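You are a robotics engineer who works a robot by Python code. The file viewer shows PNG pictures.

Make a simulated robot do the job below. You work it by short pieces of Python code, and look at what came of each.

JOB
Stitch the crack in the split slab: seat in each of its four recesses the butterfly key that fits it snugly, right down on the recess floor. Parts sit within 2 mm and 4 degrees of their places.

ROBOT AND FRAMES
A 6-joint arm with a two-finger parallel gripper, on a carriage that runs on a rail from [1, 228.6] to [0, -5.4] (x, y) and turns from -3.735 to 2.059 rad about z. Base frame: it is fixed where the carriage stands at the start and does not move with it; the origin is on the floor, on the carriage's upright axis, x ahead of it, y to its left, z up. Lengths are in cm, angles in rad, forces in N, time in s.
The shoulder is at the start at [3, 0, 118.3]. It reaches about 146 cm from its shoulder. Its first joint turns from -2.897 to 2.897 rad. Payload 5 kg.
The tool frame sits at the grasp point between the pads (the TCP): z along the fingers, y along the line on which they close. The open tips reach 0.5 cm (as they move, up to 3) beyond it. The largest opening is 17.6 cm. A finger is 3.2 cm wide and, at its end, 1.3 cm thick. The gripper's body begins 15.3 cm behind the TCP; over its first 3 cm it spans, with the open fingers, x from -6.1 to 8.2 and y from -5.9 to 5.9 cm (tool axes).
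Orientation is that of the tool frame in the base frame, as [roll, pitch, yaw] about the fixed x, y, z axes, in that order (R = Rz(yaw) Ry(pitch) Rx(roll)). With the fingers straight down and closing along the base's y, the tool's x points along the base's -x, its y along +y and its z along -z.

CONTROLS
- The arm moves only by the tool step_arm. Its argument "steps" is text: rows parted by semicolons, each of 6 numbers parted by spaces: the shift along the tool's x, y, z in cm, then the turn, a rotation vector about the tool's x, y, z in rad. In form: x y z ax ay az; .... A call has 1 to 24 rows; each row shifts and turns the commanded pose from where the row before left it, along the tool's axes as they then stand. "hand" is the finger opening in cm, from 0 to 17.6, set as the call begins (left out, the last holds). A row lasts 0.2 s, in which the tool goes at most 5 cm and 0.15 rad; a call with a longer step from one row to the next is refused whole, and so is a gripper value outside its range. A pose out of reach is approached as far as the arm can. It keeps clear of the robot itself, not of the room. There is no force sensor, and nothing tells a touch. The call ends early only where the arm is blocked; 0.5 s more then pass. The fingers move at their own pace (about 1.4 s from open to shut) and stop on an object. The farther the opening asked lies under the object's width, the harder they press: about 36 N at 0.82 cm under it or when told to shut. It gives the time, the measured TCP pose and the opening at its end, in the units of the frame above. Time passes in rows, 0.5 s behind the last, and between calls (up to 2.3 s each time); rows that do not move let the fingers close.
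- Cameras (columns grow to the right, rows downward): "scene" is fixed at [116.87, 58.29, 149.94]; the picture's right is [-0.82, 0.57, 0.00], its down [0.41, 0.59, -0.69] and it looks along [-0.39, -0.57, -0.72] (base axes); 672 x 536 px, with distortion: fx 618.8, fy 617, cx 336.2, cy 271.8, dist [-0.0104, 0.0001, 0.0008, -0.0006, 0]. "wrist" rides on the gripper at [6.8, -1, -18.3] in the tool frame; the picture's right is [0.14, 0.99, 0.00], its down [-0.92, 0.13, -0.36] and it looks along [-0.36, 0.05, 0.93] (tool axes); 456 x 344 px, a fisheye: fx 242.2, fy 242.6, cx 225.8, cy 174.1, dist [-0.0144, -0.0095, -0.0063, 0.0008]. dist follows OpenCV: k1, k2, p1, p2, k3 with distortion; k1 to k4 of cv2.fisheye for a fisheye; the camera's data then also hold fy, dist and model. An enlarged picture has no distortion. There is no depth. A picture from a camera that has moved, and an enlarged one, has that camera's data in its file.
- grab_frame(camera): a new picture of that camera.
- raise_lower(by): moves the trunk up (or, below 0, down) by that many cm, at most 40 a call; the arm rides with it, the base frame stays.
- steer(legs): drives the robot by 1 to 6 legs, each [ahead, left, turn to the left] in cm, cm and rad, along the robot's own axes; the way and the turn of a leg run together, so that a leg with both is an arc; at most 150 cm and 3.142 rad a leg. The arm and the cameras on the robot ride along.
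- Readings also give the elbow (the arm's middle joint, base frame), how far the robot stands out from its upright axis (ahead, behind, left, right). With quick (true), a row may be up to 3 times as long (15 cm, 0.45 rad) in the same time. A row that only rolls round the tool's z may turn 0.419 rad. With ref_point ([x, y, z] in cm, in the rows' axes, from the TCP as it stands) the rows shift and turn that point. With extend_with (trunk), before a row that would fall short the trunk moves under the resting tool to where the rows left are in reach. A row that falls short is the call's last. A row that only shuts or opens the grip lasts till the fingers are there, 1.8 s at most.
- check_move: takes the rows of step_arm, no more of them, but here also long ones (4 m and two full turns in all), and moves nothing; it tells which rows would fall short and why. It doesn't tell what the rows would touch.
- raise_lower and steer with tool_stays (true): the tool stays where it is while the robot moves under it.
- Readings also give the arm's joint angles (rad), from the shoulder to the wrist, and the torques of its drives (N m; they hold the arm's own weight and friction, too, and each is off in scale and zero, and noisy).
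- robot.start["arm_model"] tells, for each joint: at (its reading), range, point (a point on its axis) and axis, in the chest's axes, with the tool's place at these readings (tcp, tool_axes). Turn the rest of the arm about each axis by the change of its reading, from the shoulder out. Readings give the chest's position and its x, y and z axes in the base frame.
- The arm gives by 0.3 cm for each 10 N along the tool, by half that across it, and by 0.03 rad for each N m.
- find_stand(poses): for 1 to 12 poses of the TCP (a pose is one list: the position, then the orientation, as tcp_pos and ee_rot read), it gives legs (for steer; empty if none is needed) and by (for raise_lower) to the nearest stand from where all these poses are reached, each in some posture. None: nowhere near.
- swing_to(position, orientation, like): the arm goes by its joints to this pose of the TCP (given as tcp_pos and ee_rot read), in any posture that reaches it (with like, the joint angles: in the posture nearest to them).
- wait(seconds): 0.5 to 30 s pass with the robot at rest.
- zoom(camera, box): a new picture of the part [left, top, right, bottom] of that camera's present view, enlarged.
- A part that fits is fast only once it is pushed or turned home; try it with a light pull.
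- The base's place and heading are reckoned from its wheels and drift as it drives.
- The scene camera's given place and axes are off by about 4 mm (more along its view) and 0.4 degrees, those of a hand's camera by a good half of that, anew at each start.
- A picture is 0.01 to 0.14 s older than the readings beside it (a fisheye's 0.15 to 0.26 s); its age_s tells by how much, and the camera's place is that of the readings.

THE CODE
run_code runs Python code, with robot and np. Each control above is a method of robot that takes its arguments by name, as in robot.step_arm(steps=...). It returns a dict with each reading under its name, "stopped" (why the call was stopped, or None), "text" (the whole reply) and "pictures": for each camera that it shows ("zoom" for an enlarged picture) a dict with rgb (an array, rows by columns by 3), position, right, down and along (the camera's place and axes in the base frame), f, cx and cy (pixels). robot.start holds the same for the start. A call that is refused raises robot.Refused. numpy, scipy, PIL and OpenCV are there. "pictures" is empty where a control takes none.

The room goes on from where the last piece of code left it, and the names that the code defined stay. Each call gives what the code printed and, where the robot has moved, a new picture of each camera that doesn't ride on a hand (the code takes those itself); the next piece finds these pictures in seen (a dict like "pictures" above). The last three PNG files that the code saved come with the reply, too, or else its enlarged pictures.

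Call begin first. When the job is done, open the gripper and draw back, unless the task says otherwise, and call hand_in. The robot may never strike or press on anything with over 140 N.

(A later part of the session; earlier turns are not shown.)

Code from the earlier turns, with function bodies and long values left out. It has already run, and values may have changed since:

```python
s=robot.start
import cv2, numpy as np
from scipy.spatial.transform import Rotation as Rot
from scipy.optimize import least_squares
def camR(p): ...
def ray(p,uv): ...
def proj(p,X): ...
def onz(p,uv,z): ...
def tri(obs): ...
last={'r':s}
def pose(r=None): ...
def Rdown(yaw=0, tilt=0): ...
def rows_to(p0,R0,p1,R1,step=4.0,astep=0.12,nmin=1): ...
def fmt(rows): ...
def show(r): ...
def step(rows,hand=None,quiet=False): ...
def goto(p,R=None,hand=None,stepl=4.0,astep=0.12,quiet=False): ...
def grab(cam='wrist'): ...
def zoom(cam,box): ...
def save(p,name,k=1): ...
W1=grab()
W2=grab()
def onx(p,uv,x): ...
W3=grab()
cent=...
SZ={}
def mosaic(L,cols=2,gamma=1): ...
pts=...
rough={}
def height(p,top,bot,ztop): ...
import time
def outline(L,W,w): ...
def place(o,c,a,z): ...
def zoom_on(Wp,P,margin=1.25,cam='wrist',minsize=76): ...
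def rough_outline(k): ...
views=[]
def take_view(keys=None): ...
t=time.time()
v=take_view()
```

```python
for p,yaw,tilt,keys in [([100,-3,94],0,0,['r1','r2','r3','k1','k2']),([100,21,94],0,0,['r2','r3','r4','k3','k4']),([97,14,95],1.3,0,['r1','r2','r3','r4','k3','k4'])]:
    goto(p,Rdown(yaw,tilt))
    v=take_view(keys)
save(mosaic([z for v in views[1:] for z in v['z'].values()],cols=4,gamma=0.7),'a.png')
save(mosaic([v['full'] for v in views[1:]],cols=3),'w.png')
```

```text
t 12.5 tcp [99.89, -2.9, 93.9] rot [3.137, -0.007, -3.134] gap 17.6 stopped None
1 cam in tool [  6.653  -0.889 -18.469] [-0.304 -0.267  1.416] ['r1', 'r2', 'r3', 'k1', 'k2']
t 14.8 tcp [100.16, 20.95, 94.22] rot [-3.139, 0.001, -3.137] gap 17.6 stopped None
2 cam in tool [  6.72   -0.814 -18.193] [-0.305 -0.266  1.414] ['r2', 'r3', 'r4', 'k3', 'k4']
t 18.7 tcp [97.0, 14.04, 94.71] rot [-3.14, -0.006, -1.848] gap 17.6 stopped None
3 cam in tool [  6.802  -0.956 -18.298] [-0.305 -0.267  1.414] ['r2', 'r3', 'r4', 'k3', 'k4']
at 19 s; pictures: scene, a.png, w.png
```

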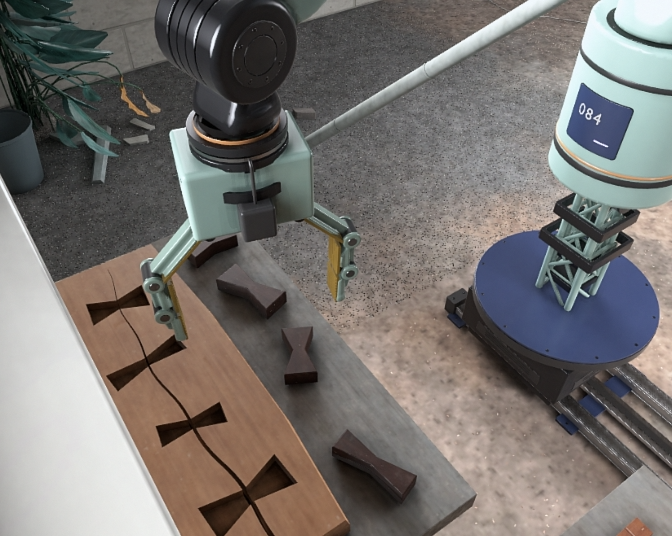

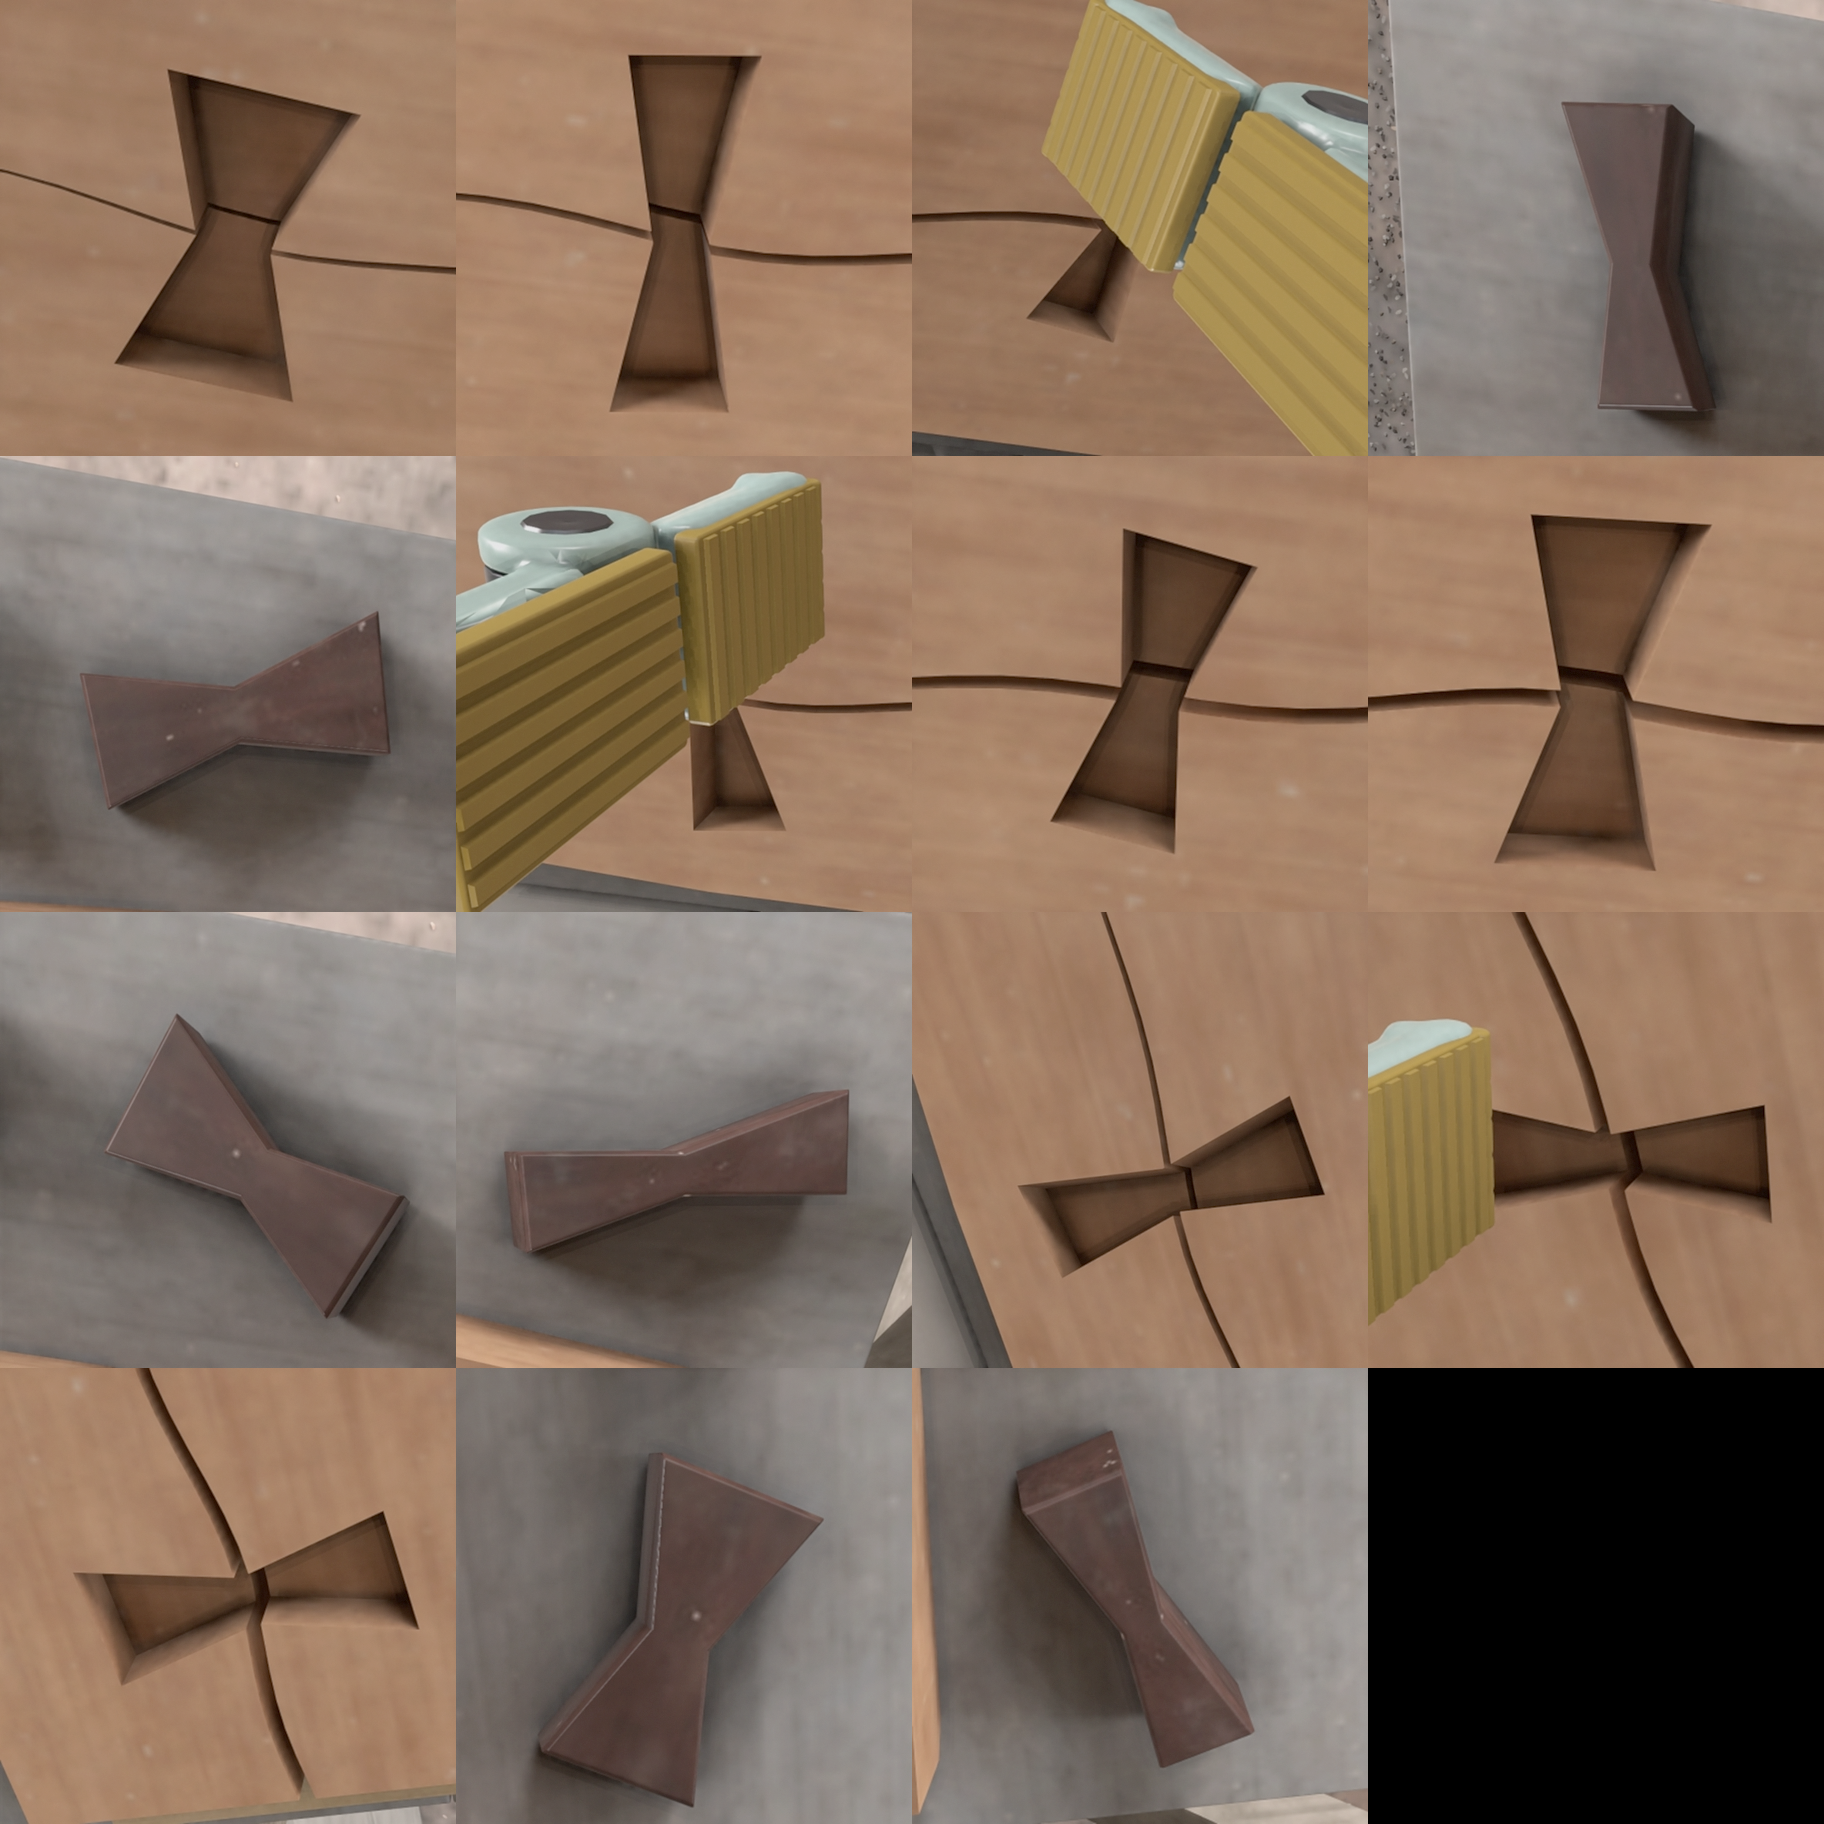

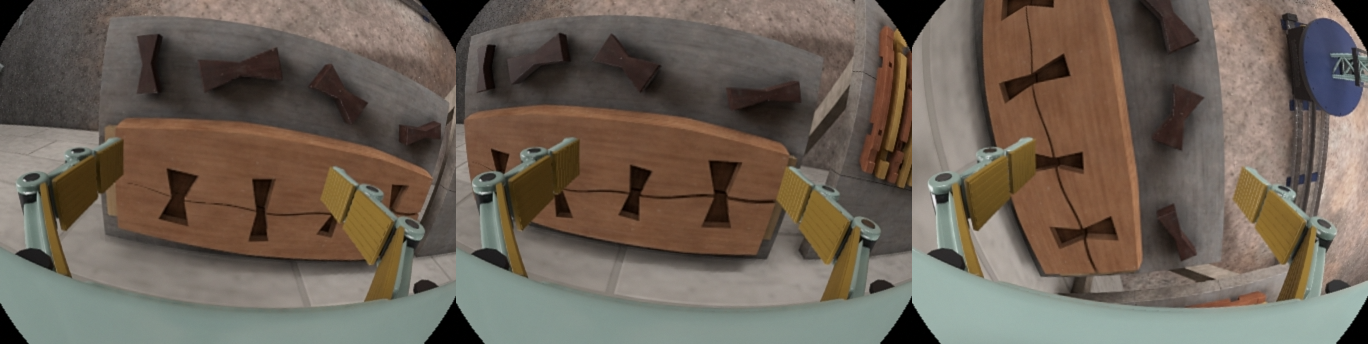

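```python
from scipy.ndimage import map_coordinates, gaussian_filter, gaussian_filter1d
def gray(p): return gaussian_filter(p['rgb'].astype(float).mean(2),0.6)
def edge_pts(p,U,rad=12,thr=2.5,t0=0.14,t1=0.86,n=16,G=None,mask=None):
    """U polygon (pixels). returns list of arrays per edge: first light->dark step from the outside"""
    G=gray(p) if G is None else G
    area=np.sum(U[:,0]*np.roll(U[:,1],-1)-np.roll(U[:,0],-1)*U[:,1]);out=[]
    for i in range(len(U)):
        a,b=U[i],U[(i+1)%len(U)];d=(b-a)/np.linalg.norm(b-a);nr=np.array([d[1],-d[0]])*np.sign(area) # outward
        s_=np.arange(rad,-rad-.01,-0.25);L=[]
        for t in np.linspace(t0,t1,n):
            c=a+(b-a)*t
            Q=c+s_[:,None]*nr
            if Q.min()<3 or Q[:,0].max()>G.shape[1]-4 or Q[:,1].max()>G.shape[0]-4: continue
            if mask is not None and mask[Q[:,1].round().astype(int),Q[:,0].round().astype(int)].any(): continue
            pr=np.mean([map_coordinates(G,(Q+o*d).T[::-1],order=1) for o in (-2,-1,0,1,2)],0)
            g=-gaussian_filter1d(pr,2,order=1)*4
            idx=[j for j in range(3,len(g)-3) if g[j]>thr and g[j]>=g[j-1] and g[j]>g[j+1]]
            if not idx: continue
            j=idx[0];o=0.5*(g[j-1]-g[j+1])/(g[j-1]-2*g[j]+g[j+1])
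            L.append(c+(s_[j]-0.25*o)*nr)
        L=np.array(L).reshape(-1,2)
        if len(L)>=5:
            x=(L-a)@d;y=(L-a)@nr;best=None
            for i1 in range(len(L)):
                for i2 in range(i1+2,len(L)):
                    e=np.abs(y-(y[i1]+(x-x[i1])*(y[i2]-y[i1])/(x[i2]-x[i1])));m=e<0.6
                    if best is None or m.sum()>best.sum(): best=m
            L=L[best]
        if len(L)<5: L=L[:0]
        out.append(L)
    return out
def gripmask(p):
    a=p['rgb'].astype(float);R_,G_,B_=a[...,0],a[...,1],a[...,2]
    m=((G_-B_)>1.5*(R_-G_)+8)&(R_>40) | (G_>R_+4)
    m=cv2.morphologyEx(m.astype(np.uint8),cv2.MORPH_OPEN,np.ones((3,3),np.uint8))
    return cv2.dilate(m,np.ones((7,7),np.uint8))>0
def draw(p,polys=(),pts=(),k=1,gamma=0.7):
    im=(255*(p['rgb']/255.)**gamma).astype(np.uint8)
    if k!=1: im=cv2.resize(im,None,fx=k,fy=k,interpolation=cv2.INTER_CUBIC)
    cols=[(0,255,0),(0,255,255),(255,255,0),(255,0,255)]
    for n,U in enumerate(polys):
        cv2.polylines(im,[(((U+.5)*k-.5)*16).round().astype(np.int32)],True,cols[n%4],1,cv2.LINE_AA,4)
    for L in pts:
        for q in L: cv2.circle(im,tuple((((q+.5)*k-.5)*16).round().astype(int)),20,(255,0,0),-1,cv2.LINE_AA,4)
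    return im
obs=[];ims=[]
for vi,v in [(-1,{'z':SZ})]+list(enumerate(views)):
    for k,p in v['z'].items():
        if k[0]!='r': continue
        U=proj(p,rough_outline(k));E=edge_pts(p,U,rad=16,mask=gripmask(p))
        obs.append((vi,k,p,E));ims.append(draw(p,[U],E))
save(mosaic(ims[4:],cols=4),'a.png');save(mosaic(ims[:4],cols=2),'b.png')
```

```text
at 19 s; pictures: a.png, b.png
```

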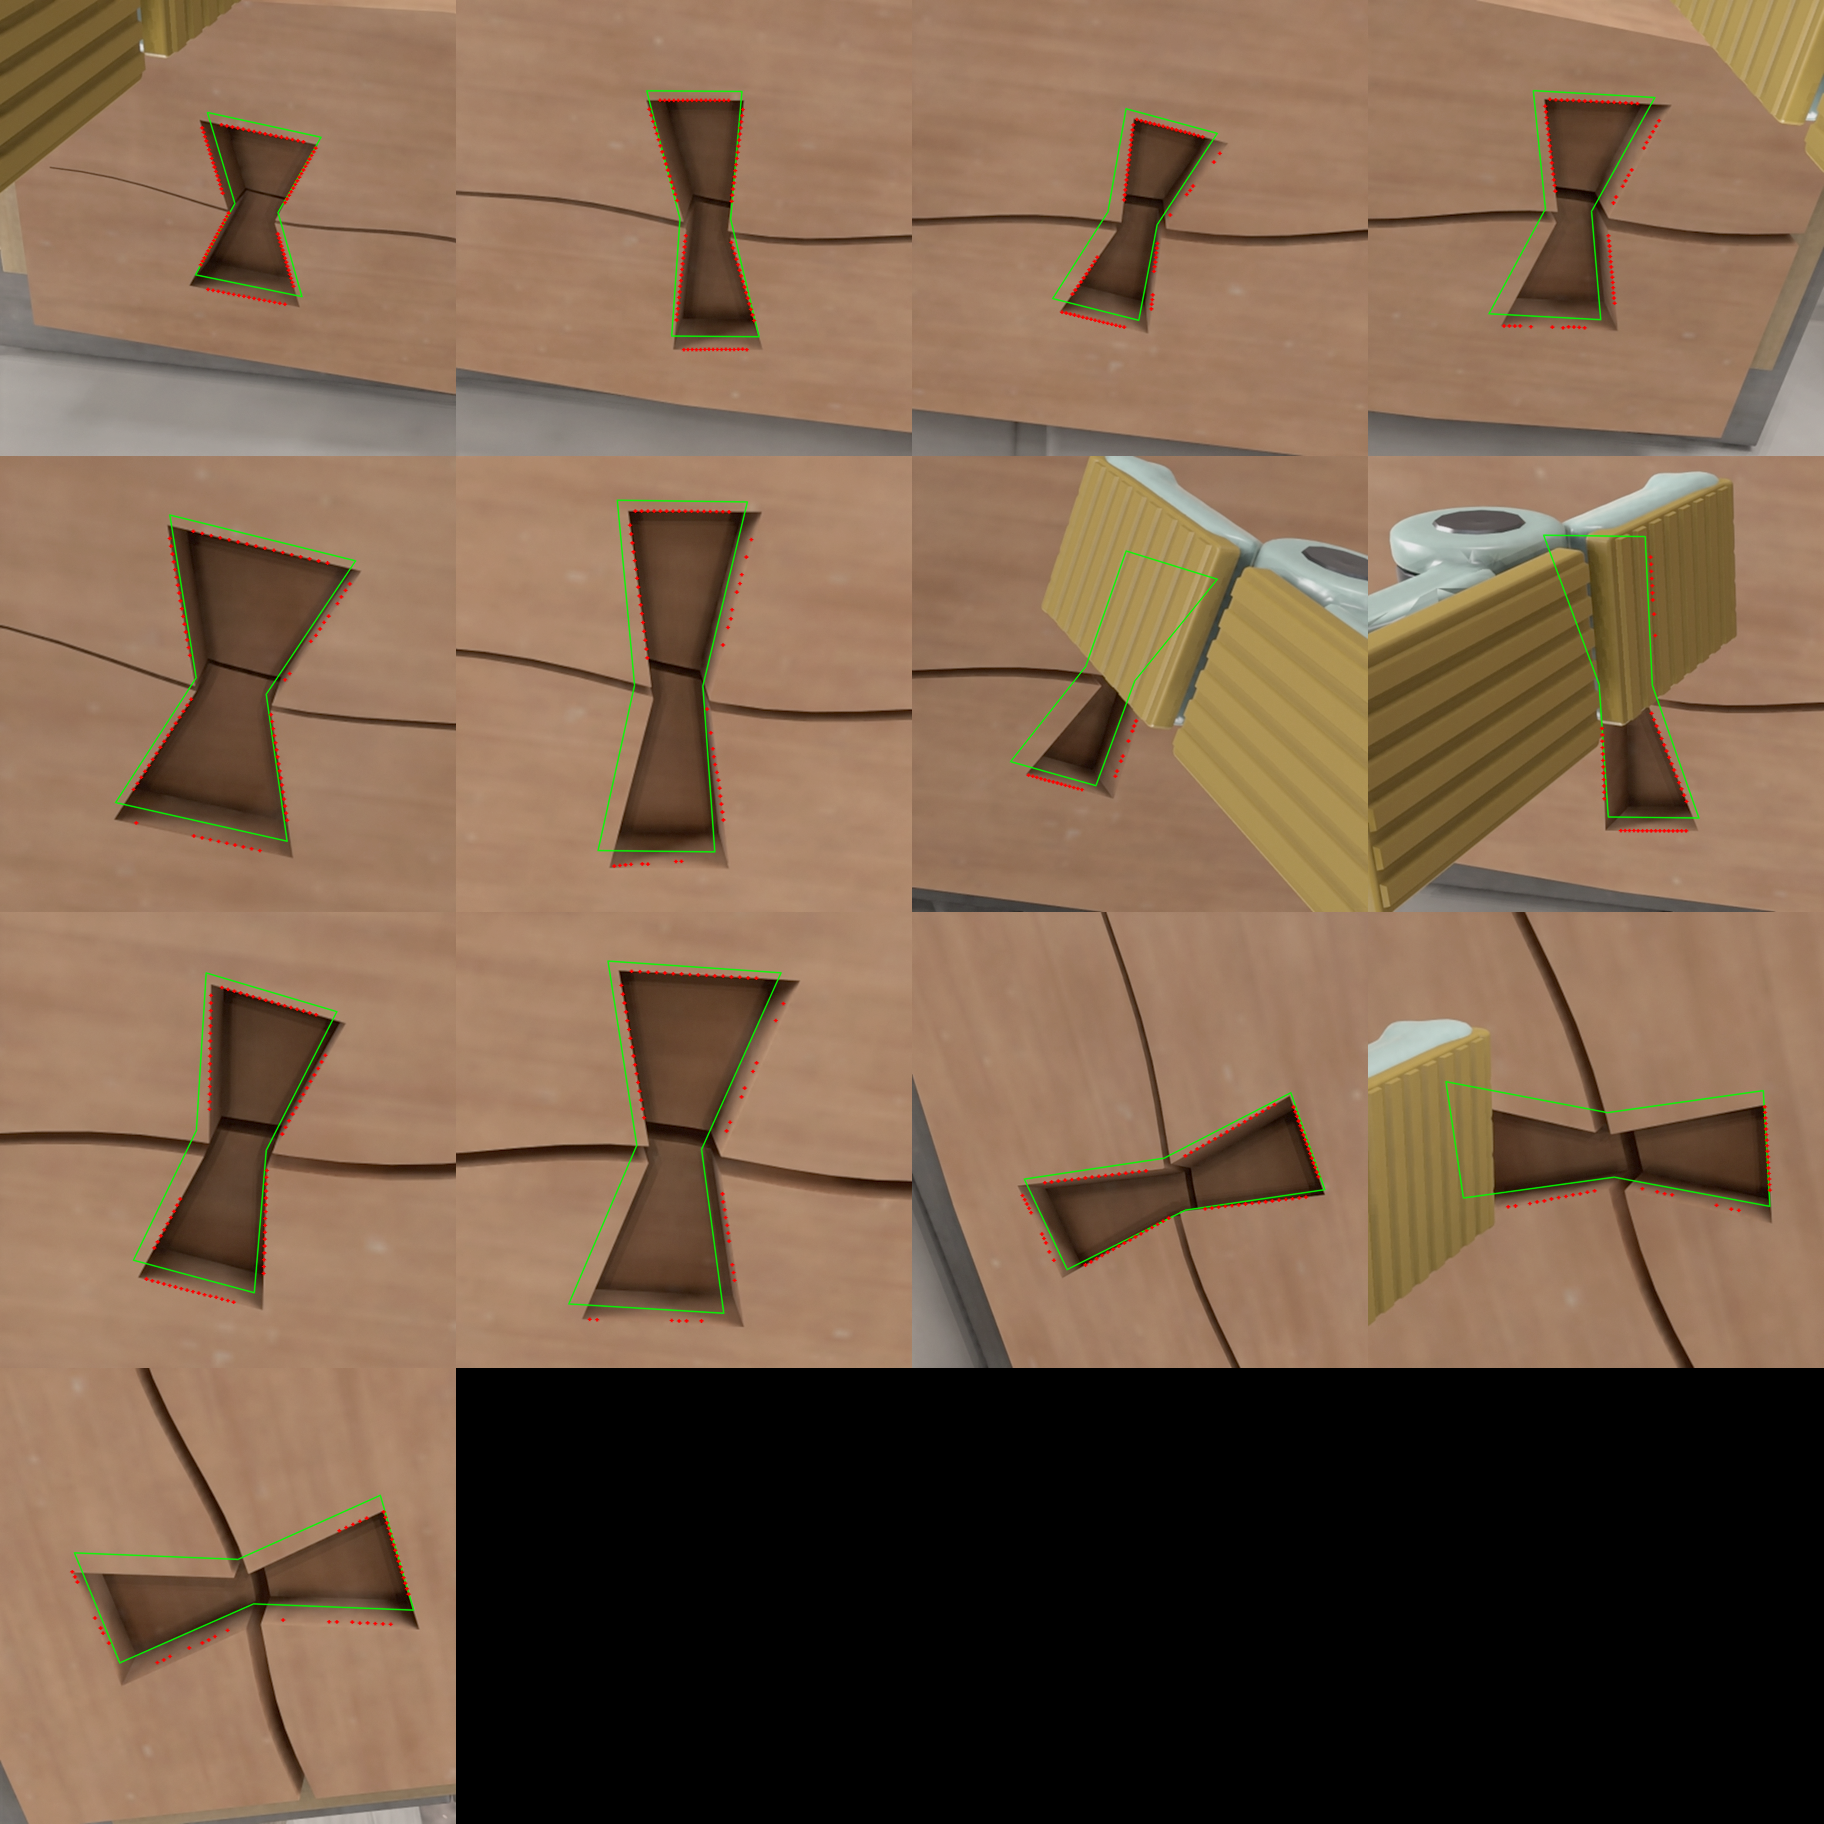

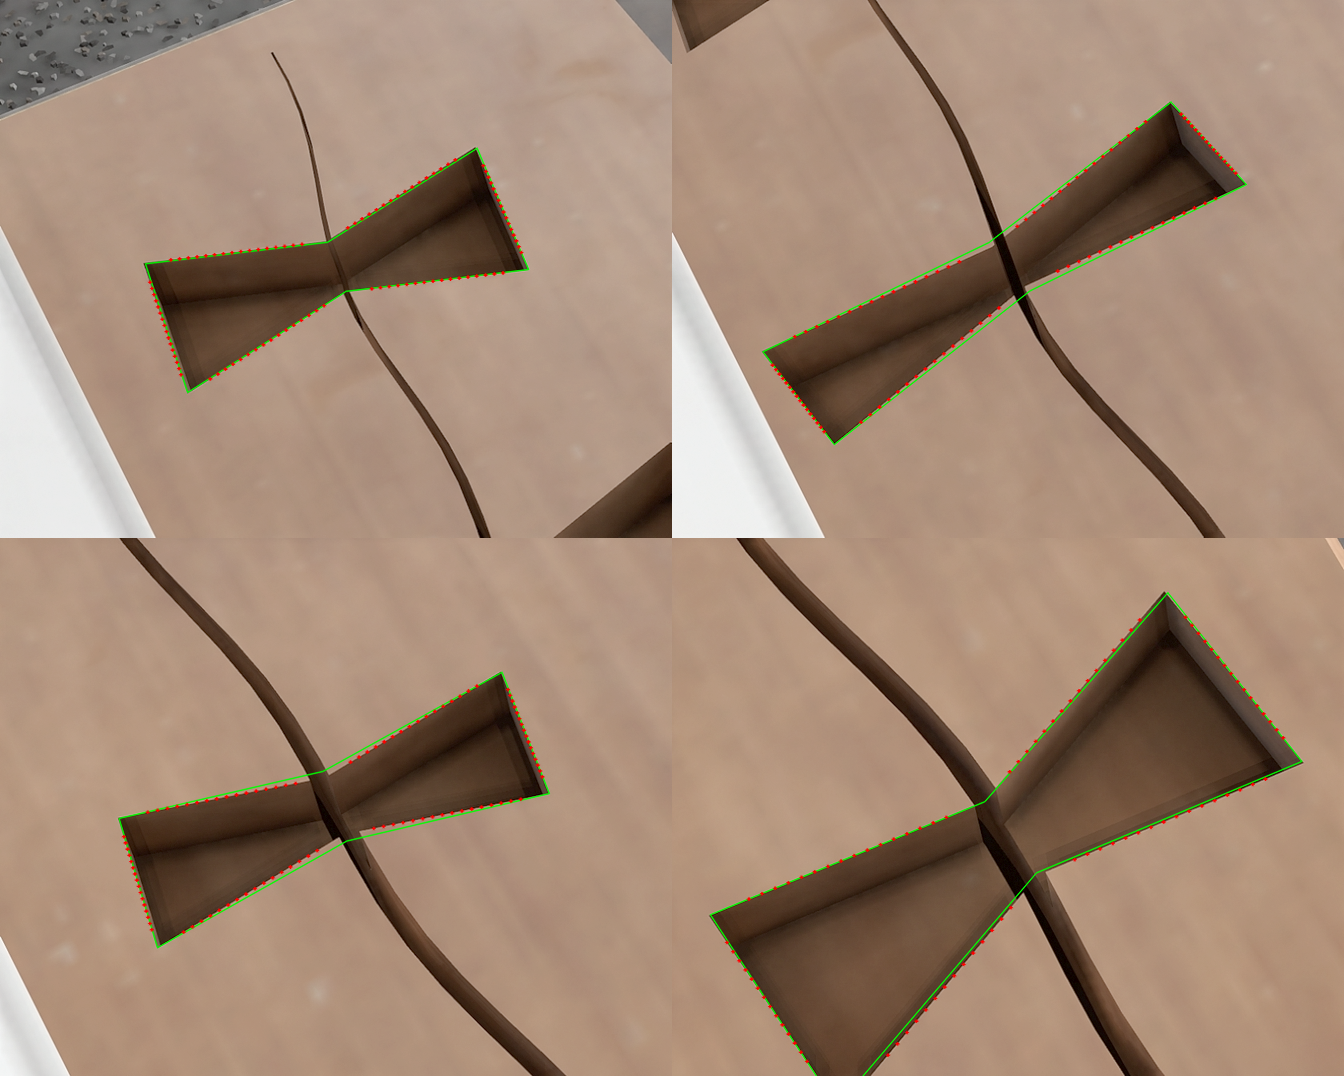

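```python
def orth(p): 
    u,_,vt=np.linalg.svd(camR(p));return u@vt
def withpose(p,pos,Rm):
    q=dict(p);q['position']=np.array(pos,float);q['right'],q['down'],q['along']=Rm[:,0],Rm[:,1],Rm[:,2];return q
def corr(p,c):
    Rm=orth(p);return withpose(p,p['position']+Rm@c[:3],Rm@Rot.from_rotvec(c[3:]).as_matrix())
RK=['r1','r2','r3','r4']
M={'rec':{k:np.r_[rough[k][0][:2],rough[k][1],max(rough[k][2]),min(rough[k][2]),1.7] for k in RK},'z':81.65,'sc':np.zeros(6),'he':np.zeros(6),'pv':{}}
def rec_poly(k,M_=None,dz=0):
    M_=M_ or M;q=M_['rec'][k];return place(outline(*q[3:6]),q[:2],q[2],M_['z']+dz)
def cam_of(vi,p,M_=None):
    M_=M_ or M
    if vi==-1: return corr(p,M_['sc'])
    return corr(corr(p,M_['pv'].get(vi,np.zeros(6))),M_['he'])
def edge_res(U,E):
    out=[]
    for i,L in enumerate(E):
        if len(L)==0: continue
        a,b=U[i],U[(i+1)%len(U)];d=(b-a)/np.linalg.norm(b-a)
        out.append((L-a)@np.array([d[1],-d[0]]))
    return np.concatenate(out) if out else np.zeros(0)
def BA(obs,sp=0.08,sr=0.002):
    global M
    vis=sorted({o[0] for o in obs if o[0]>=0})
    def unpack(x):
        return {'rec':{k:x[6*i:6*i+6] for i,k in enumerate(RK)},'z':x[24],'sc':x[25:31],'he':x[31:37],'pv':{v:x[37+6*i:43+6*i] for i,v in enumerate(vis)}}
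    x0=np.r_[np.concatenate([M['rec'][k] for k in RK]),M['z'],M['sc'],M['he'],np.concatenate([M['pv'].get(v,np.zeros(6)) for v in vis])]
    def f(x):
        m=unpack(x);R_=[]
        for vi,k,p,E in obs:
            e=edge_res(proj(cam_of(vi,p,m),rec_poly(k,m)),E)/0.5
            R_.append(np.sign(e)*np.sqrt(np.log1p(e*e))*0.6)
        R_.append(m['sc']/[.4,.4,.6,.007,.007,.007]);R_.append(m['he']/[.22,.22,.3,.004,.004,.004])
        for v in vis:R_.append(m['pv'][v]/[sp,sp,sp,sr,sr,sr])
        return np.concatenate(R_)
    sol=least_squares(f,x0,x_scale=np.maximum(1e-3,np.r_[np.tile([.1,.1,.01,.1,.1,.1],4),.1,np.tile([.1,.1,.1,.002,.002,.002],2+len(vis))]),max_nfev=60)
    M=unpack(sol.x);sd=unpack(np.sqrt(np.diag(np.linalg.inv(sol.jac.T@sol.jac))))
    return sd
def reobs(rad,thr=2.0):
    o=[]
    for vi,v in [(-1,{'z':SZ})]+list(enumerate(views)):
        for k,p in v['z'].items():
            if k[0]!='r' or (vi,k) in skip: continue
            U=proj(cam_of(vi,p),rec_poly(k));o.append((vi,k,p,edge_pts(p,U,rad=rad,thr=thr,mask=gripmask(p))))
    return o
skip={(1,'r3'),(2,'r2')}
obs=[o for o in obs if (o[0],o[1]) not in skip]
sd=BA(obs);obs=reobs(4);sd=BA(obs);obs=reobs(3);sd=BA(obs)
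def report():
    np.set_printoptions(precision=4)
    for k in RK: print(k,M['rec'][k],np.degrees(M['rec'][k][2]).round(2),sd['rec'][k])
    print('z',M['z'],sd['z']);print('sc',M['sc'],sd['sc']);print('he',M['he'],sd['he'])
    for v in M['pv']: print(v,M['pv'][v])
    print([(vi,k,round(float(np.std(edge_res(proj(cam_of(vi,p),rec_poly(k)),E))),2),sum(map(len,E))) for vi,k,p,E in obs])
report()
```

```text
r1 [109.3429  -8.4469  -0.1099   8.2974   4.6772   1.8637] -6.3 [0.121  0.1267 0.0028 0.0348 0.0221 0.0132]
r2 [109.8379   3.6381   0.1342  10.5011   3.267    1.4592] 7.69 [0.1112 0.0993 0.0027 0.0433 0.0157 0.0107]
r3 [108.9981  15.726   -0.1621   8.297    3.2667   1.4571] -9.29 [0.1064 0.0905 0.0028 0.0347 0.0162 0.0107]
r4 [107.6502  27.8012   0.0823  10.4938   4.6649   1.8615] 4.72 [0.1097 0.1066 0.0027 0.0445 0.0217 0.0118]
z 82.13306479461892 0.285669686446855
sc [ 0.1628  0.1092 -0.6811  0.0052  0.0004 -0.002 ] [0.1789 0.1998 0.3142 0.0009 0.0021 0.0021]
he [-0.1259  0.0292  0.0939  0.0034  0.0025  0.0021] [0.083  0.1172 0.2324 0.0014 0.0016 0.0025]
0 [ 0.0419  0.0145  0.0692 -0.0011 -0.0008 -0.0012]
1 [-0.0256 -0.0004  0.0117  0.0012  0.0005 -0.0006]
2 [-0.0367 -0.0298 -0.0447  0.0009  0.0014  0.0017]
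3 [ 0.0037  0.0196 -0.0296 -0.0002 -0.0005  0.0006]
[(-1, 'r1', 0.1, 96), (-1, 'r2', 0.07, 96), (-1, 'r3', 0.14, 96), (-1, 'r4', 0.11, 93), (0, 'r1', 0.06, 96), (0, 'r2', 0.08, 95), (0, 'r3', 0.82, 90), (0, 'r4', 0.76, 90), (1, 'r1', 0.67, 95), (1, 'r2', 0.7, 91), (2, 'r3', 0.56, 93), (2, 'r4', 0.69, 93), (3, 'r2', 0.15, 91), (3, 'r3', 0.74, 66), (3, 'r4', 0.78, 90)]
at 19 s; pictures: none, as the robot has not moved
```

```python
# nominal camera mount from the start picture
Rt0=np.array(s['arm_model']['tool_axes']).T
Rmount=Rot.from_matrix(Rt0.T@orth(s['pictures']['wrist'])).as_matrix()
tmount=np.array([6.8,-1,-18.3])
print(Rmount)
def tool_from_cam(p):
    Rt=orth(p)@Rmount.T;return p['position']-Rt@tmount,Rot.from_matrix(Rt)
cmd=list(tool_from_cam(views[-1]['full']))
def go(p,R=None,hand=None,stepl=4.0,astep=0.12,nmin=1,quiet=False):
    p=np.array(p,float);R=cmd[1] if R is None else R
    r=step(rows_to(cmd[0],cmd[1],p,R,stepl,astep,nmin),hand,True)
    cmd[0],cmd[1]=p,R
    pm,Rm=pose(r)
    if not quiet: print('t',r['time_s'],'cmd',p.round(2),'tcp-cmd',(pm-p).round(2),(Rm*R.inv()).as_rotvec().round(4),'gap',r['finger_gap'],r['stopped'])
    if r['stopped']: raise RuntimeError('stopped')
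    return r
def chk(v):
    pc,Rc=tool_from_cam(v['full']);v['cmd']=(cmd[0].copy(),cmd[1]);print('   camtool-cmd',(pc-cmd[0]).round(2),(Rc*cmd[1].inv()).as_rotvec().round(4))
for p,yaw,tilt,keys in [([96,0,96],0,0,['r1','r2','k1','k2','k3']),([97,2,94],-1.3,0,['r1','r2','r3','r4','k1','k2','k3']),([102,10,90],0,-0.35,['r2','r3','k2','k3']),([97,10,118],0,0.1,RK),([101,30,90],0,0,['r4','k4'])]:
    go(p,Rdown(yaw,tilt))
    v=take_view(keys);chk(v)
save(mosaic([v['full'] for v in views[4:]],cols=3),'w.png')
```

```text
[[ 0.1376 -0.9236 -0.3579]
 [ 0.9905  0.1281  0.0502]
 [-0.0005 -0.3614  0.9324]]
t 21.8 cmd [96.  0. 96.] tcp-cmd [-0.01 -0.1  -0.11] [ 0.0056  0.009  -0.0026] gap 17.6 None
4 cam in tool [  6.7305  -0.8774 -18.1448] [-0.3046 -0.2653  1.4145] ['r1', 'r2', 'k1', 'k2', 'k3']
   camtool-cmd [ 0.06 -0.   -0.21] [0.001  0.0061 0.0042]
t 24.9 cmd [97.  2. 94.] tcp-cmd [-0.01 -0.16 -0.02] [-0.0005  0.0057  0.0014] gap 17.6 None
5 cam in tool [  6.6387  -0.9405 -18.3503] [-0.3044 -0.2662  1.4167] ['r1', 'r2', 'r3', 'k1', 'k2', 'k3']
   camtool-cmd [ 0.04 -0.28  0.05] [0.0014 0.005  0.0067]
t 28.2 cmd [102.  10.  90.] tcp-cmd [-0.04 -0.19 -0.03] [0.0006 0.001  0.0028] gap 17.6 None
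6 cam in tool [  6.6315  -0.9069 -18.2777] [-0.3034 -0.2649  1.4174] ['r2', 'r3']
   camtool-cmd [ 0.12 -0.1   0.03] [ 0.0035 -0.0007 -0.0005]
t 30.8 cmd [ 97.  10. 118.] tcp-cmd [ 0.07 -0.18  0.07] [ 0.0006 -0.004  -0.0017] gap 17.6 None
7 cam in tool [  6.7869  -0.944  -18.44  ] [-0.3044 -0.2642  1.4152] ['r1', 'r2', 'r3', 'r4']
   camtool-cmd [ 0.03 -0.19  0.08] [ 0.0057 -0.002   0.0002]
t 33.6 cmd [101.  30.  90.] tcp-cmd [ 0.02 -0.16  0.08] [-0.0056  0.007   0.0006] gap 17.6 None
8 cam in tool [  6.8795  -0.9998 -18.4259] [-0.305  -0.2681  1.4155] ['r4', 'k4']
   camtool-cmd [-0.01 -0.25  0.22] [-0.0021 -0.0011  0.0017]
at 34 s; pictures: scene, w.png
```

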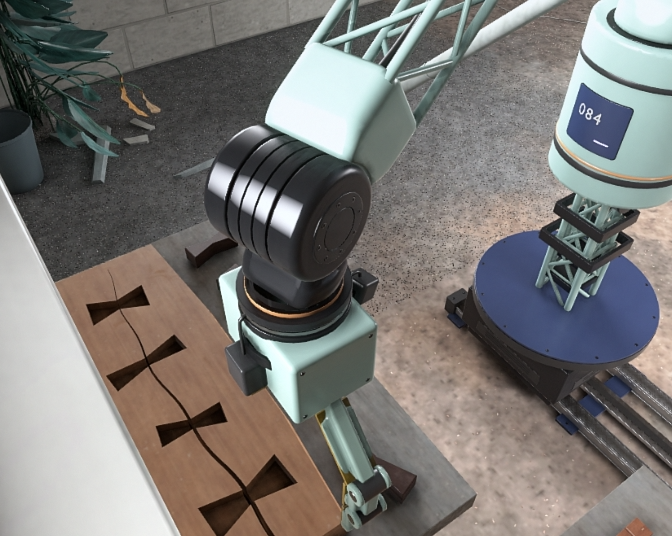

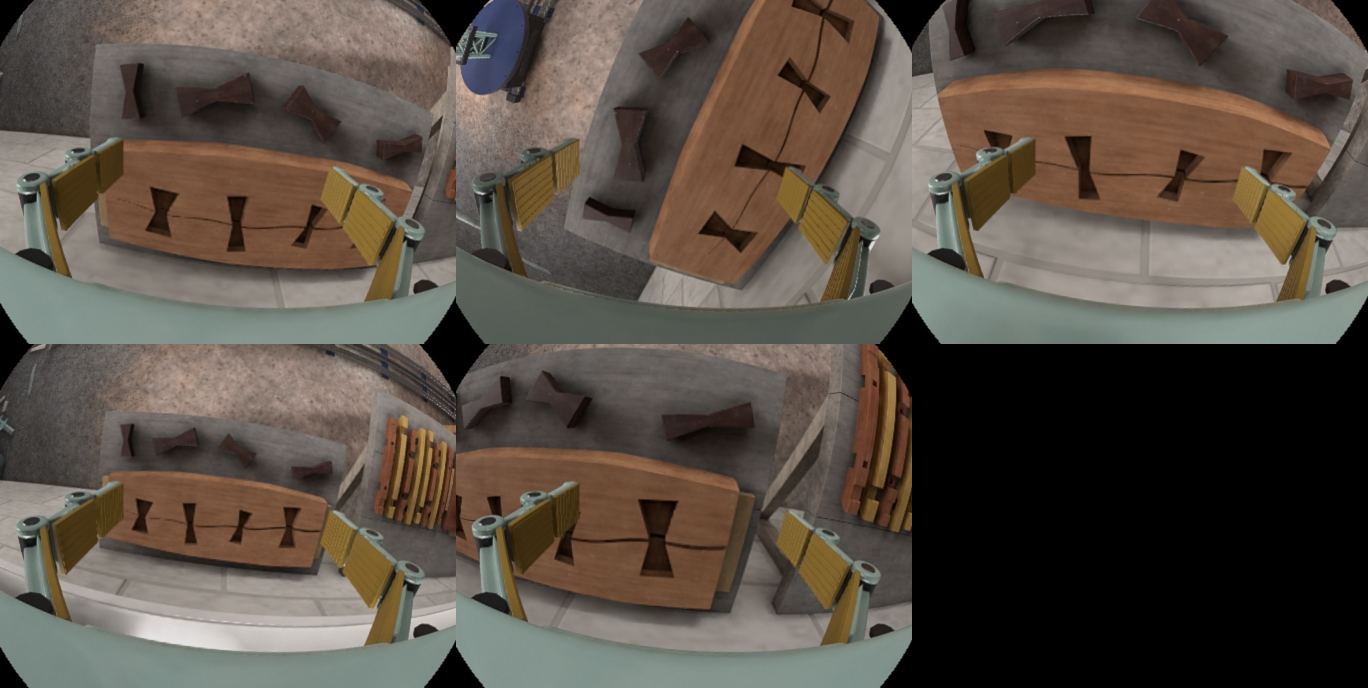

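```python
def avg_pose(r,Wp):
    p1,R1=pose(r);p2,R2=tool_from_cam(Wp)
    return (p1+p2)/2,R1*Rot.from_rotvec((R1.inv()*R2).as_rotvec()/2)
def cam_from_tool(p,pt,Rt): return withpose(p,pt+Rt.apply(tmount),Rt.as_matrix()@Rmount)
D=[]
for v in views:
    p1,R1=pose(v['r']);p2,R2=tool_from_cam(v['full']);D.append(np.r_[R1.inv().apply(p2-p1),(R1.inv()*R2).as_rotvec()])
print(np.array(D));print(np.mean(D,0),np.std(D,0))
for v in views:
    v['tool']=avg_pose(v['r'],v['full'])
    v['zraw']=v.get('zraw',v['z'])
    v['z']={k:cam_from_tool(p,*v['tool']) for k,p in v['zraw'].items()}
M['pv']={}
skip={(1,'r3'),(2,'r2')}
obs=reobs(10,3);sd=BA(obs,.06,.001);obs=reobs(5,3);sd=BA(obs,.06,.001);obs=reobs(3,3);sd=BA(obs,.06,.001)
report()
save(mosaic([draw(p,[proj(cam_of(vi,p),rec_poly(k))],E) for vi,k,p,E in obs if vi>=4],cols=4),'a.png')
```

```text
[[ 0.0799  0.0467 -0.071  -0.0007 -0.0025 -0.0023]
 [-0.1849  0.0763 -0.1814  0.0016 -0.002   0.0009]
 [-0.1146  0.1777  0.0945  0.0008 -0.0019 -0.0009]
 [-0.0415  0.0223 -0.013   0.0014 -0.0024 -0.0005]
 [-0.0858  0.1169  0.1495  0.0006 -0.0009 -0.0006]
 [-0.186   0.0336 -0.0581  0.0008 -0.0013  0.0017]
 [-0.1649  0.066   0.0251  0.0007  0.0003  0.0022]
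 [-0.0125  0.0582 -0.1399 -0.0001  0.     -0.0001]
 [ 0.0227 -0.0368 -0.1451  0.0017 -0.0031  0.0009]]
[-0.0764  0.0623 -0.0377  0.0007 -0.0015  0.0001] [0.0899 0.0568 0.1061 0.0007 0.0011 0.0013]
r1 [109.1828  -8.4003  -0.1108   8.2622   4.6536   1.8529] -6.35 [0.0553 0.0555 0.0017 0.0145 0.011  0.0082]
r2 [109.6913   3.6254   0.1335  10.4586   3.2521   1.4525] 7.65 [0.0481 0.048  0.0017 0.0178 0.0081 0.0065]
r3 [108.8703  15.6541  -0.1632   8.2609   3.2505   1.4464] -9.35 [0.0473 0.0474 0.0017 0.0143 0.0093 0.0077]
r4 [107.5091  27.6655   0.084   10.3855   4.6011   1.8395] 4.81 [0.0541 0.0544 0.0018 0.0192 0.0118 0.0092]
z 82.23635431837701 0.15484835199510355
sc [ 0.0045  0.0045 -0.3874  0.005   0.0024 -0.0019] [0.1183 0.1215 0.1561 0.0008 0.0014 0.0013]
he [-0.0505 -0.0197  0.1031  0.002   0.0014  0.003 ] [0.0414 0.068  0.1375 0.0007 0.0009 0.0015]
0 [-0.0081 -0.003   0.0726 -0.0007  0.0003 -0.0019]
1 [-0.0073  0.0181 -0.0198  0.0001  0.0003 -0.0004]
2 [-0.0326 -0.0358  0.0279  0.0011  0.0001  0.0006]
3 [ 0.0144  0.0224 -0.0093  0.0001  0.      0.    ]
4 [ 0.0018  0.0279 -0.0682 -0.0003  0.0001  0.0013]
5 [ 0.0221 -0.0314  0.0483 -0.     -0.0007  0.0011]
6 [-0.0039  0.0173 -0.01    0.0002 -0.0001 -0.0012]
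7 [-0.0369  0.0095 -0.0059 -0.0003 -0.0003  0.0005]
8 [ 0.0468 -0.0264 -0.0315 -0.0001  0.0003  0.0001]
[(-1, 'r1', 0.11, 96), (-1, 'r2', 0.08, 96), (-1, 'r3', 0.13, 96), (-1, 'r4', 1.51, 93), (0, 'r1', 0.09, 96), (0, 'r2', 0.11, 94), (0, 'r3', 0.76, 87), (0, 'r4', 0.42, 83), (1, 'r1', 0.67, 95), (1, 'r2', 0.7, 88), (2, 'r3', 0.52, 93), (2, 'r4', 0.3, 88), (3, 'r2', 0.13, 90), (3, 'r3', 0.18, 55), (3, 'r4', 0.39, 84), (4, 'r1', 0.17, 94), (4, 'r2', 0.7, 91), (5, 'r1', 0.07, 96), (5, 'r2', 0.13, 70), (5, 'r3', 0.12, 80), (6, 'r2', 0.13, 90), (6, 'r3', 0.61, 75), (7, 'r1', 0.11, 96), (7, 'r2', 0.28, 95), (7, 'r3', 0.77, 94), (7, 'r4', 0.54, 89), (8, 'r4', 0.34, 89)]
at 34 s; pictures: a.png
```

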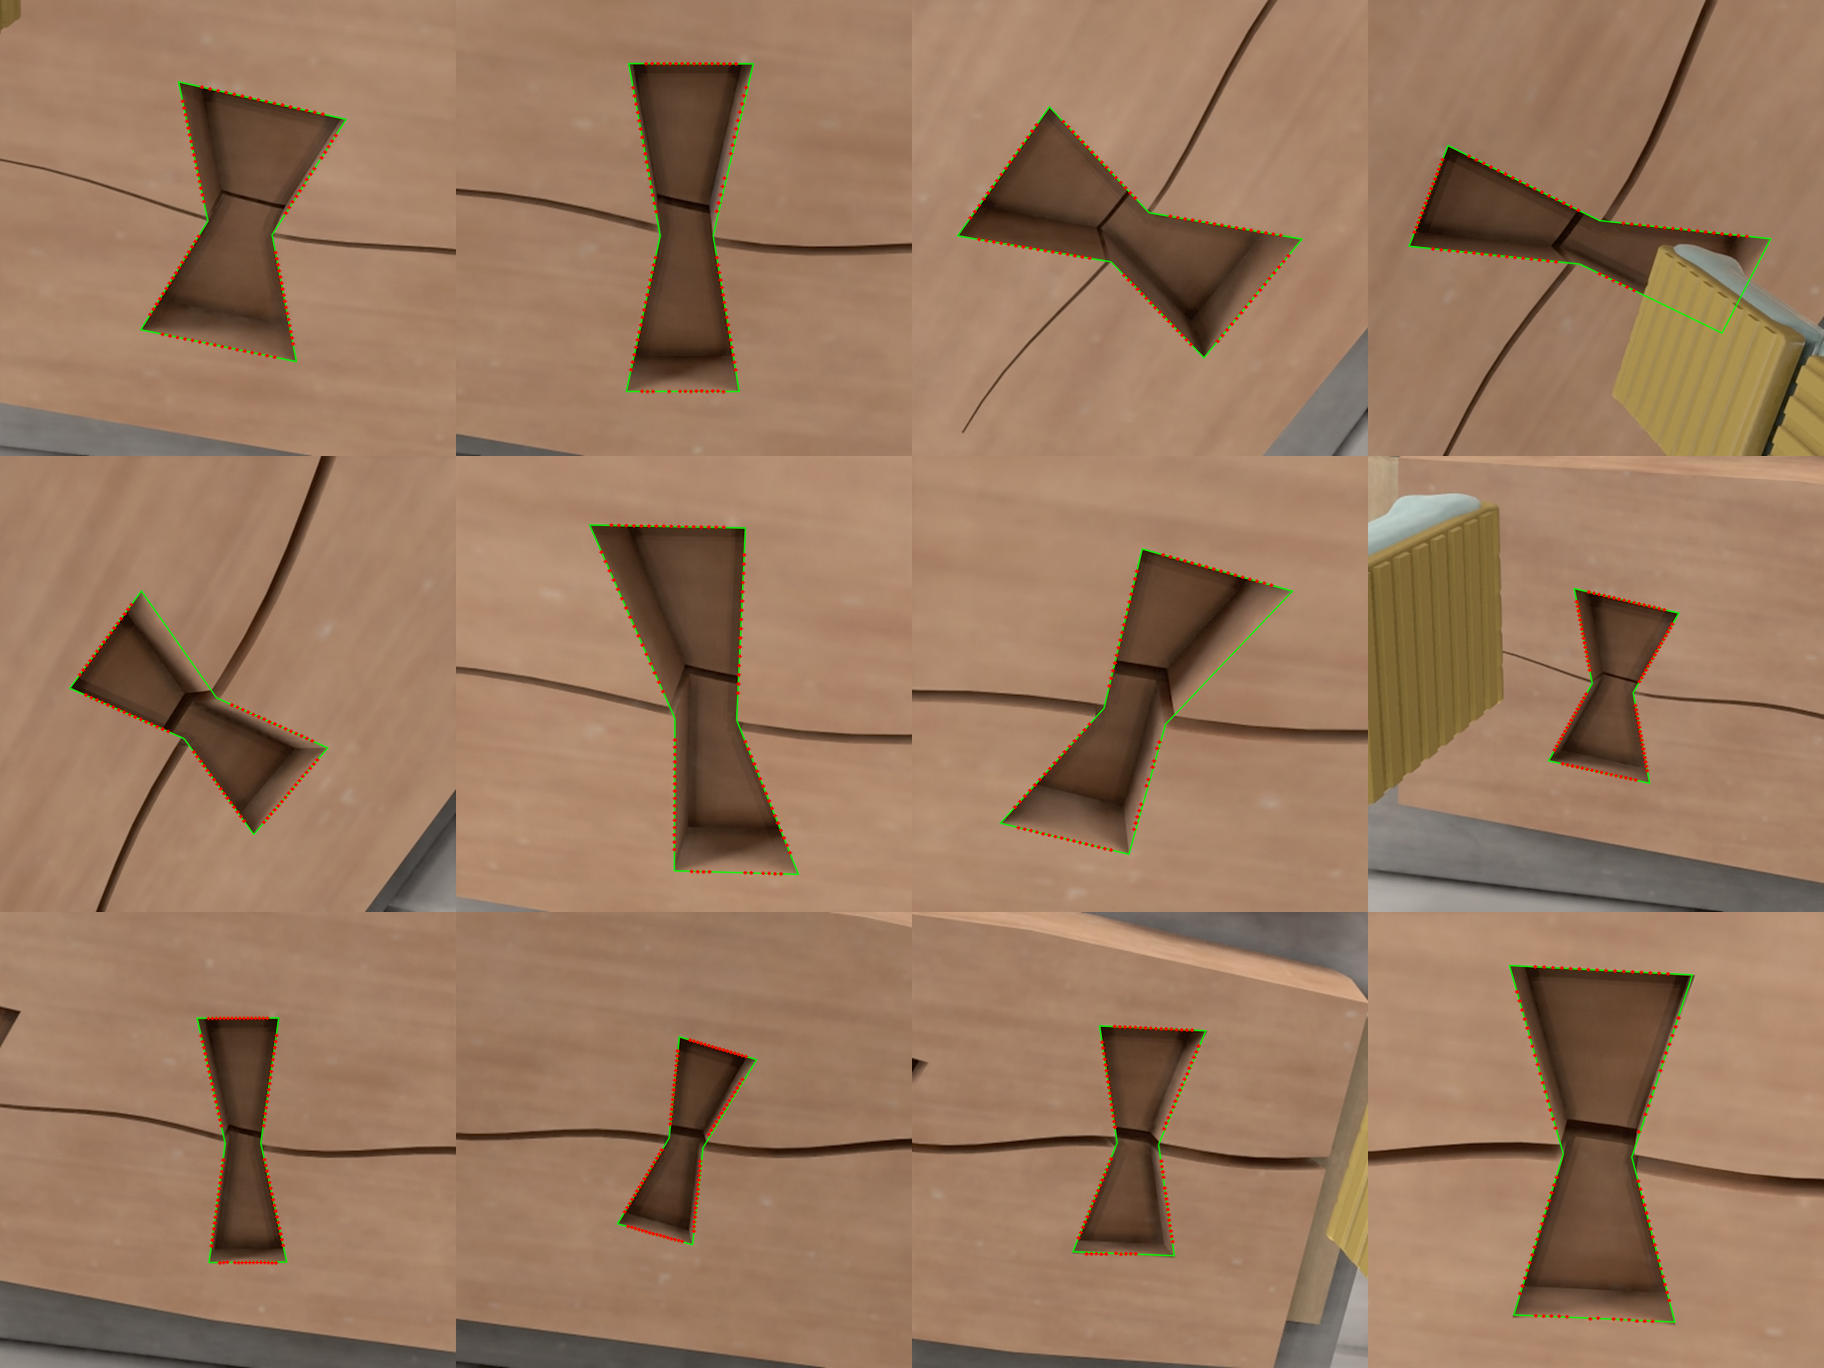

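```python
M['rec']['r4'][3:]=[10.458,4.65,1.853]
obs=reobs(5,8);sd=BA(obs,.06,.001);obs=reobs(3,8);sd=BA(obs,.06,.001)
report()
KK=['k1','k2','k3','k4']
def inset(o,d):
    n=len(o);out=[]
    area=np.sign(np.sum(o[:,0]*np.roll(o[:,1],-1)-np.roll(o[:,0],-1)*o[:,1]))
    N=[];C=[]
    for i in range(n):
        e=o[(i+1)%n]-o[i];e/=np.linalg.norm(e);nr=np.array([e[1],-e[0]])*area;N.append(nr);C.append(nr@o[i]-d)
    return np.array([np.linalg.solve(np.array([N[i-1],N[i]]),[C[i-1],C[i]]) for i in range(n)])
# triangulate speckles on key tops for the height
def C(vi,k): return cam_of(vi,SZ[k] if vi<0 else views[vi]['z'][k])
print(tri([(C(-1,'k3'),(339.5,747-538)),(C(0,'k3'),(1137-912,688-456)),(C(2,'k3'),(236,1153-912)),(C(3,'k3'),(696-456,1616-1368))]))
print(tri([(C(-1,'k2'),(925-672,204)),(C(0,'k2'),(630-456,739-456)),(C(1,'k2'),(170,737-456))]))
```

```text
r1 [109.1839  -8.4078  -0.111    8.2637   4.6549   1.8538] -6.36 [0.0556 0.0563 0.0018 0.0146 0.0111 0.0083]
r2 [109.6949   3.6194   0.133   10.4635   3.2551   1.4538] 7.62 [0.0482 0.0487 0.0017 0.0184 0.0081 0.0065]
r3 [108.8757  15.6524  -0.1635   8.2588   3.2536   1.4546] -9.37 [0.0476 0.0479 0.0018 0.0149 0.0095 0.008 ]
r4 [107.5536  27.6773   0.0806  10.4642   4.6532   1.8551] 4.62 [0.0547 0.0547 0.0018 0.0194 0.0115 0.0084]
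z 82.23361837211775 0.15668285455914202
sc [-0.0007 -0.0026 -0.4068  0.0049  0.0025 -0.0017] [0.1217 0.1229 0.1584 0.0008 0.0015 0.0013]
he [-0.0327 -0.0301  0.1074  0.0017  0.0007  0.003 ] [0.0426 0.0699 0.1387 0.0008 0.001  0.0016]
0 [-0.0118  0.0089  0.0728 -0.0003  0.0005 -0.0017]
1 [-0.0123  0.0169 -0.0168  0.0001  0.0003 -0.0006]
2 [-0.0243 -0.0497  0.0274  0.0005 -0.0002  0.0001]
3 [ 0.0115  0.0186 -0.0082  0.0001  0.     -0.    ]
4 [ 0.0011  0.0324 -0.0591 -0.0001  0.      0.0012]
5 [ 0.0184 -0.0246  0.0396  0.0001 -0.0005  0.0012]
6 [-0.0047  0.0123 -0.0074 -0.0001 -0.0002 -0.001 ]
7 [-0.0314 -0.0023 -0.0039 -0.0004 -0.0001  0.0005]
8 [ 0.0513 -0.0146 -0.04    0.0001  0.0002  0.0005]
[(-1, 'r1', 0.1, 96), (-1, 'r2', 0.08, 96), (-1, 'r3', 0.08, 96), (-1, 'r4', 0.09, 93), (0, 'r1', 0.1, 96), (0, 'r2', 0.06, 80), (0, 'r3', 0.61, 58), (0, 'r4', 0.07, 48), (1, 'r1', 0.46, 81), (1, 'r2', 0.52, 62), (2, 'r3', 0.57, 77), (2, 'r4', 0.12, 62), (3, 'r2', 0.06, 80), (3, 'r3', 0.1, 44), (3, 'r4', 0.07, 53), (4, 'r1', 0.18, 94), (4, 'r2', 0.07, 64), (5, 'r1', 0.06, 96), (5, 'r2', 0.1, 70), (5, 'r3', 0.09, 58), (6, 'r2', 0.11, 80), (6, 'r3', 0.07, 48), (7, 'r1', 0.11, 96), (7, 'r2', 0.5, 89), (7, 'r3', 0.47, 79), (7, 'r4', 0.12, 64), (8, 'r4', 0.55, 80)]
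(array([90.7219, 11.8109, 80.657 ]), [0.01, 0.02, 0.02, 0.0])
(array([91.8347, -4.5377, 80.6361]), [0.01, 0.01, 0.02])
at 34 s; pictures: none, as the robot has not moved
```

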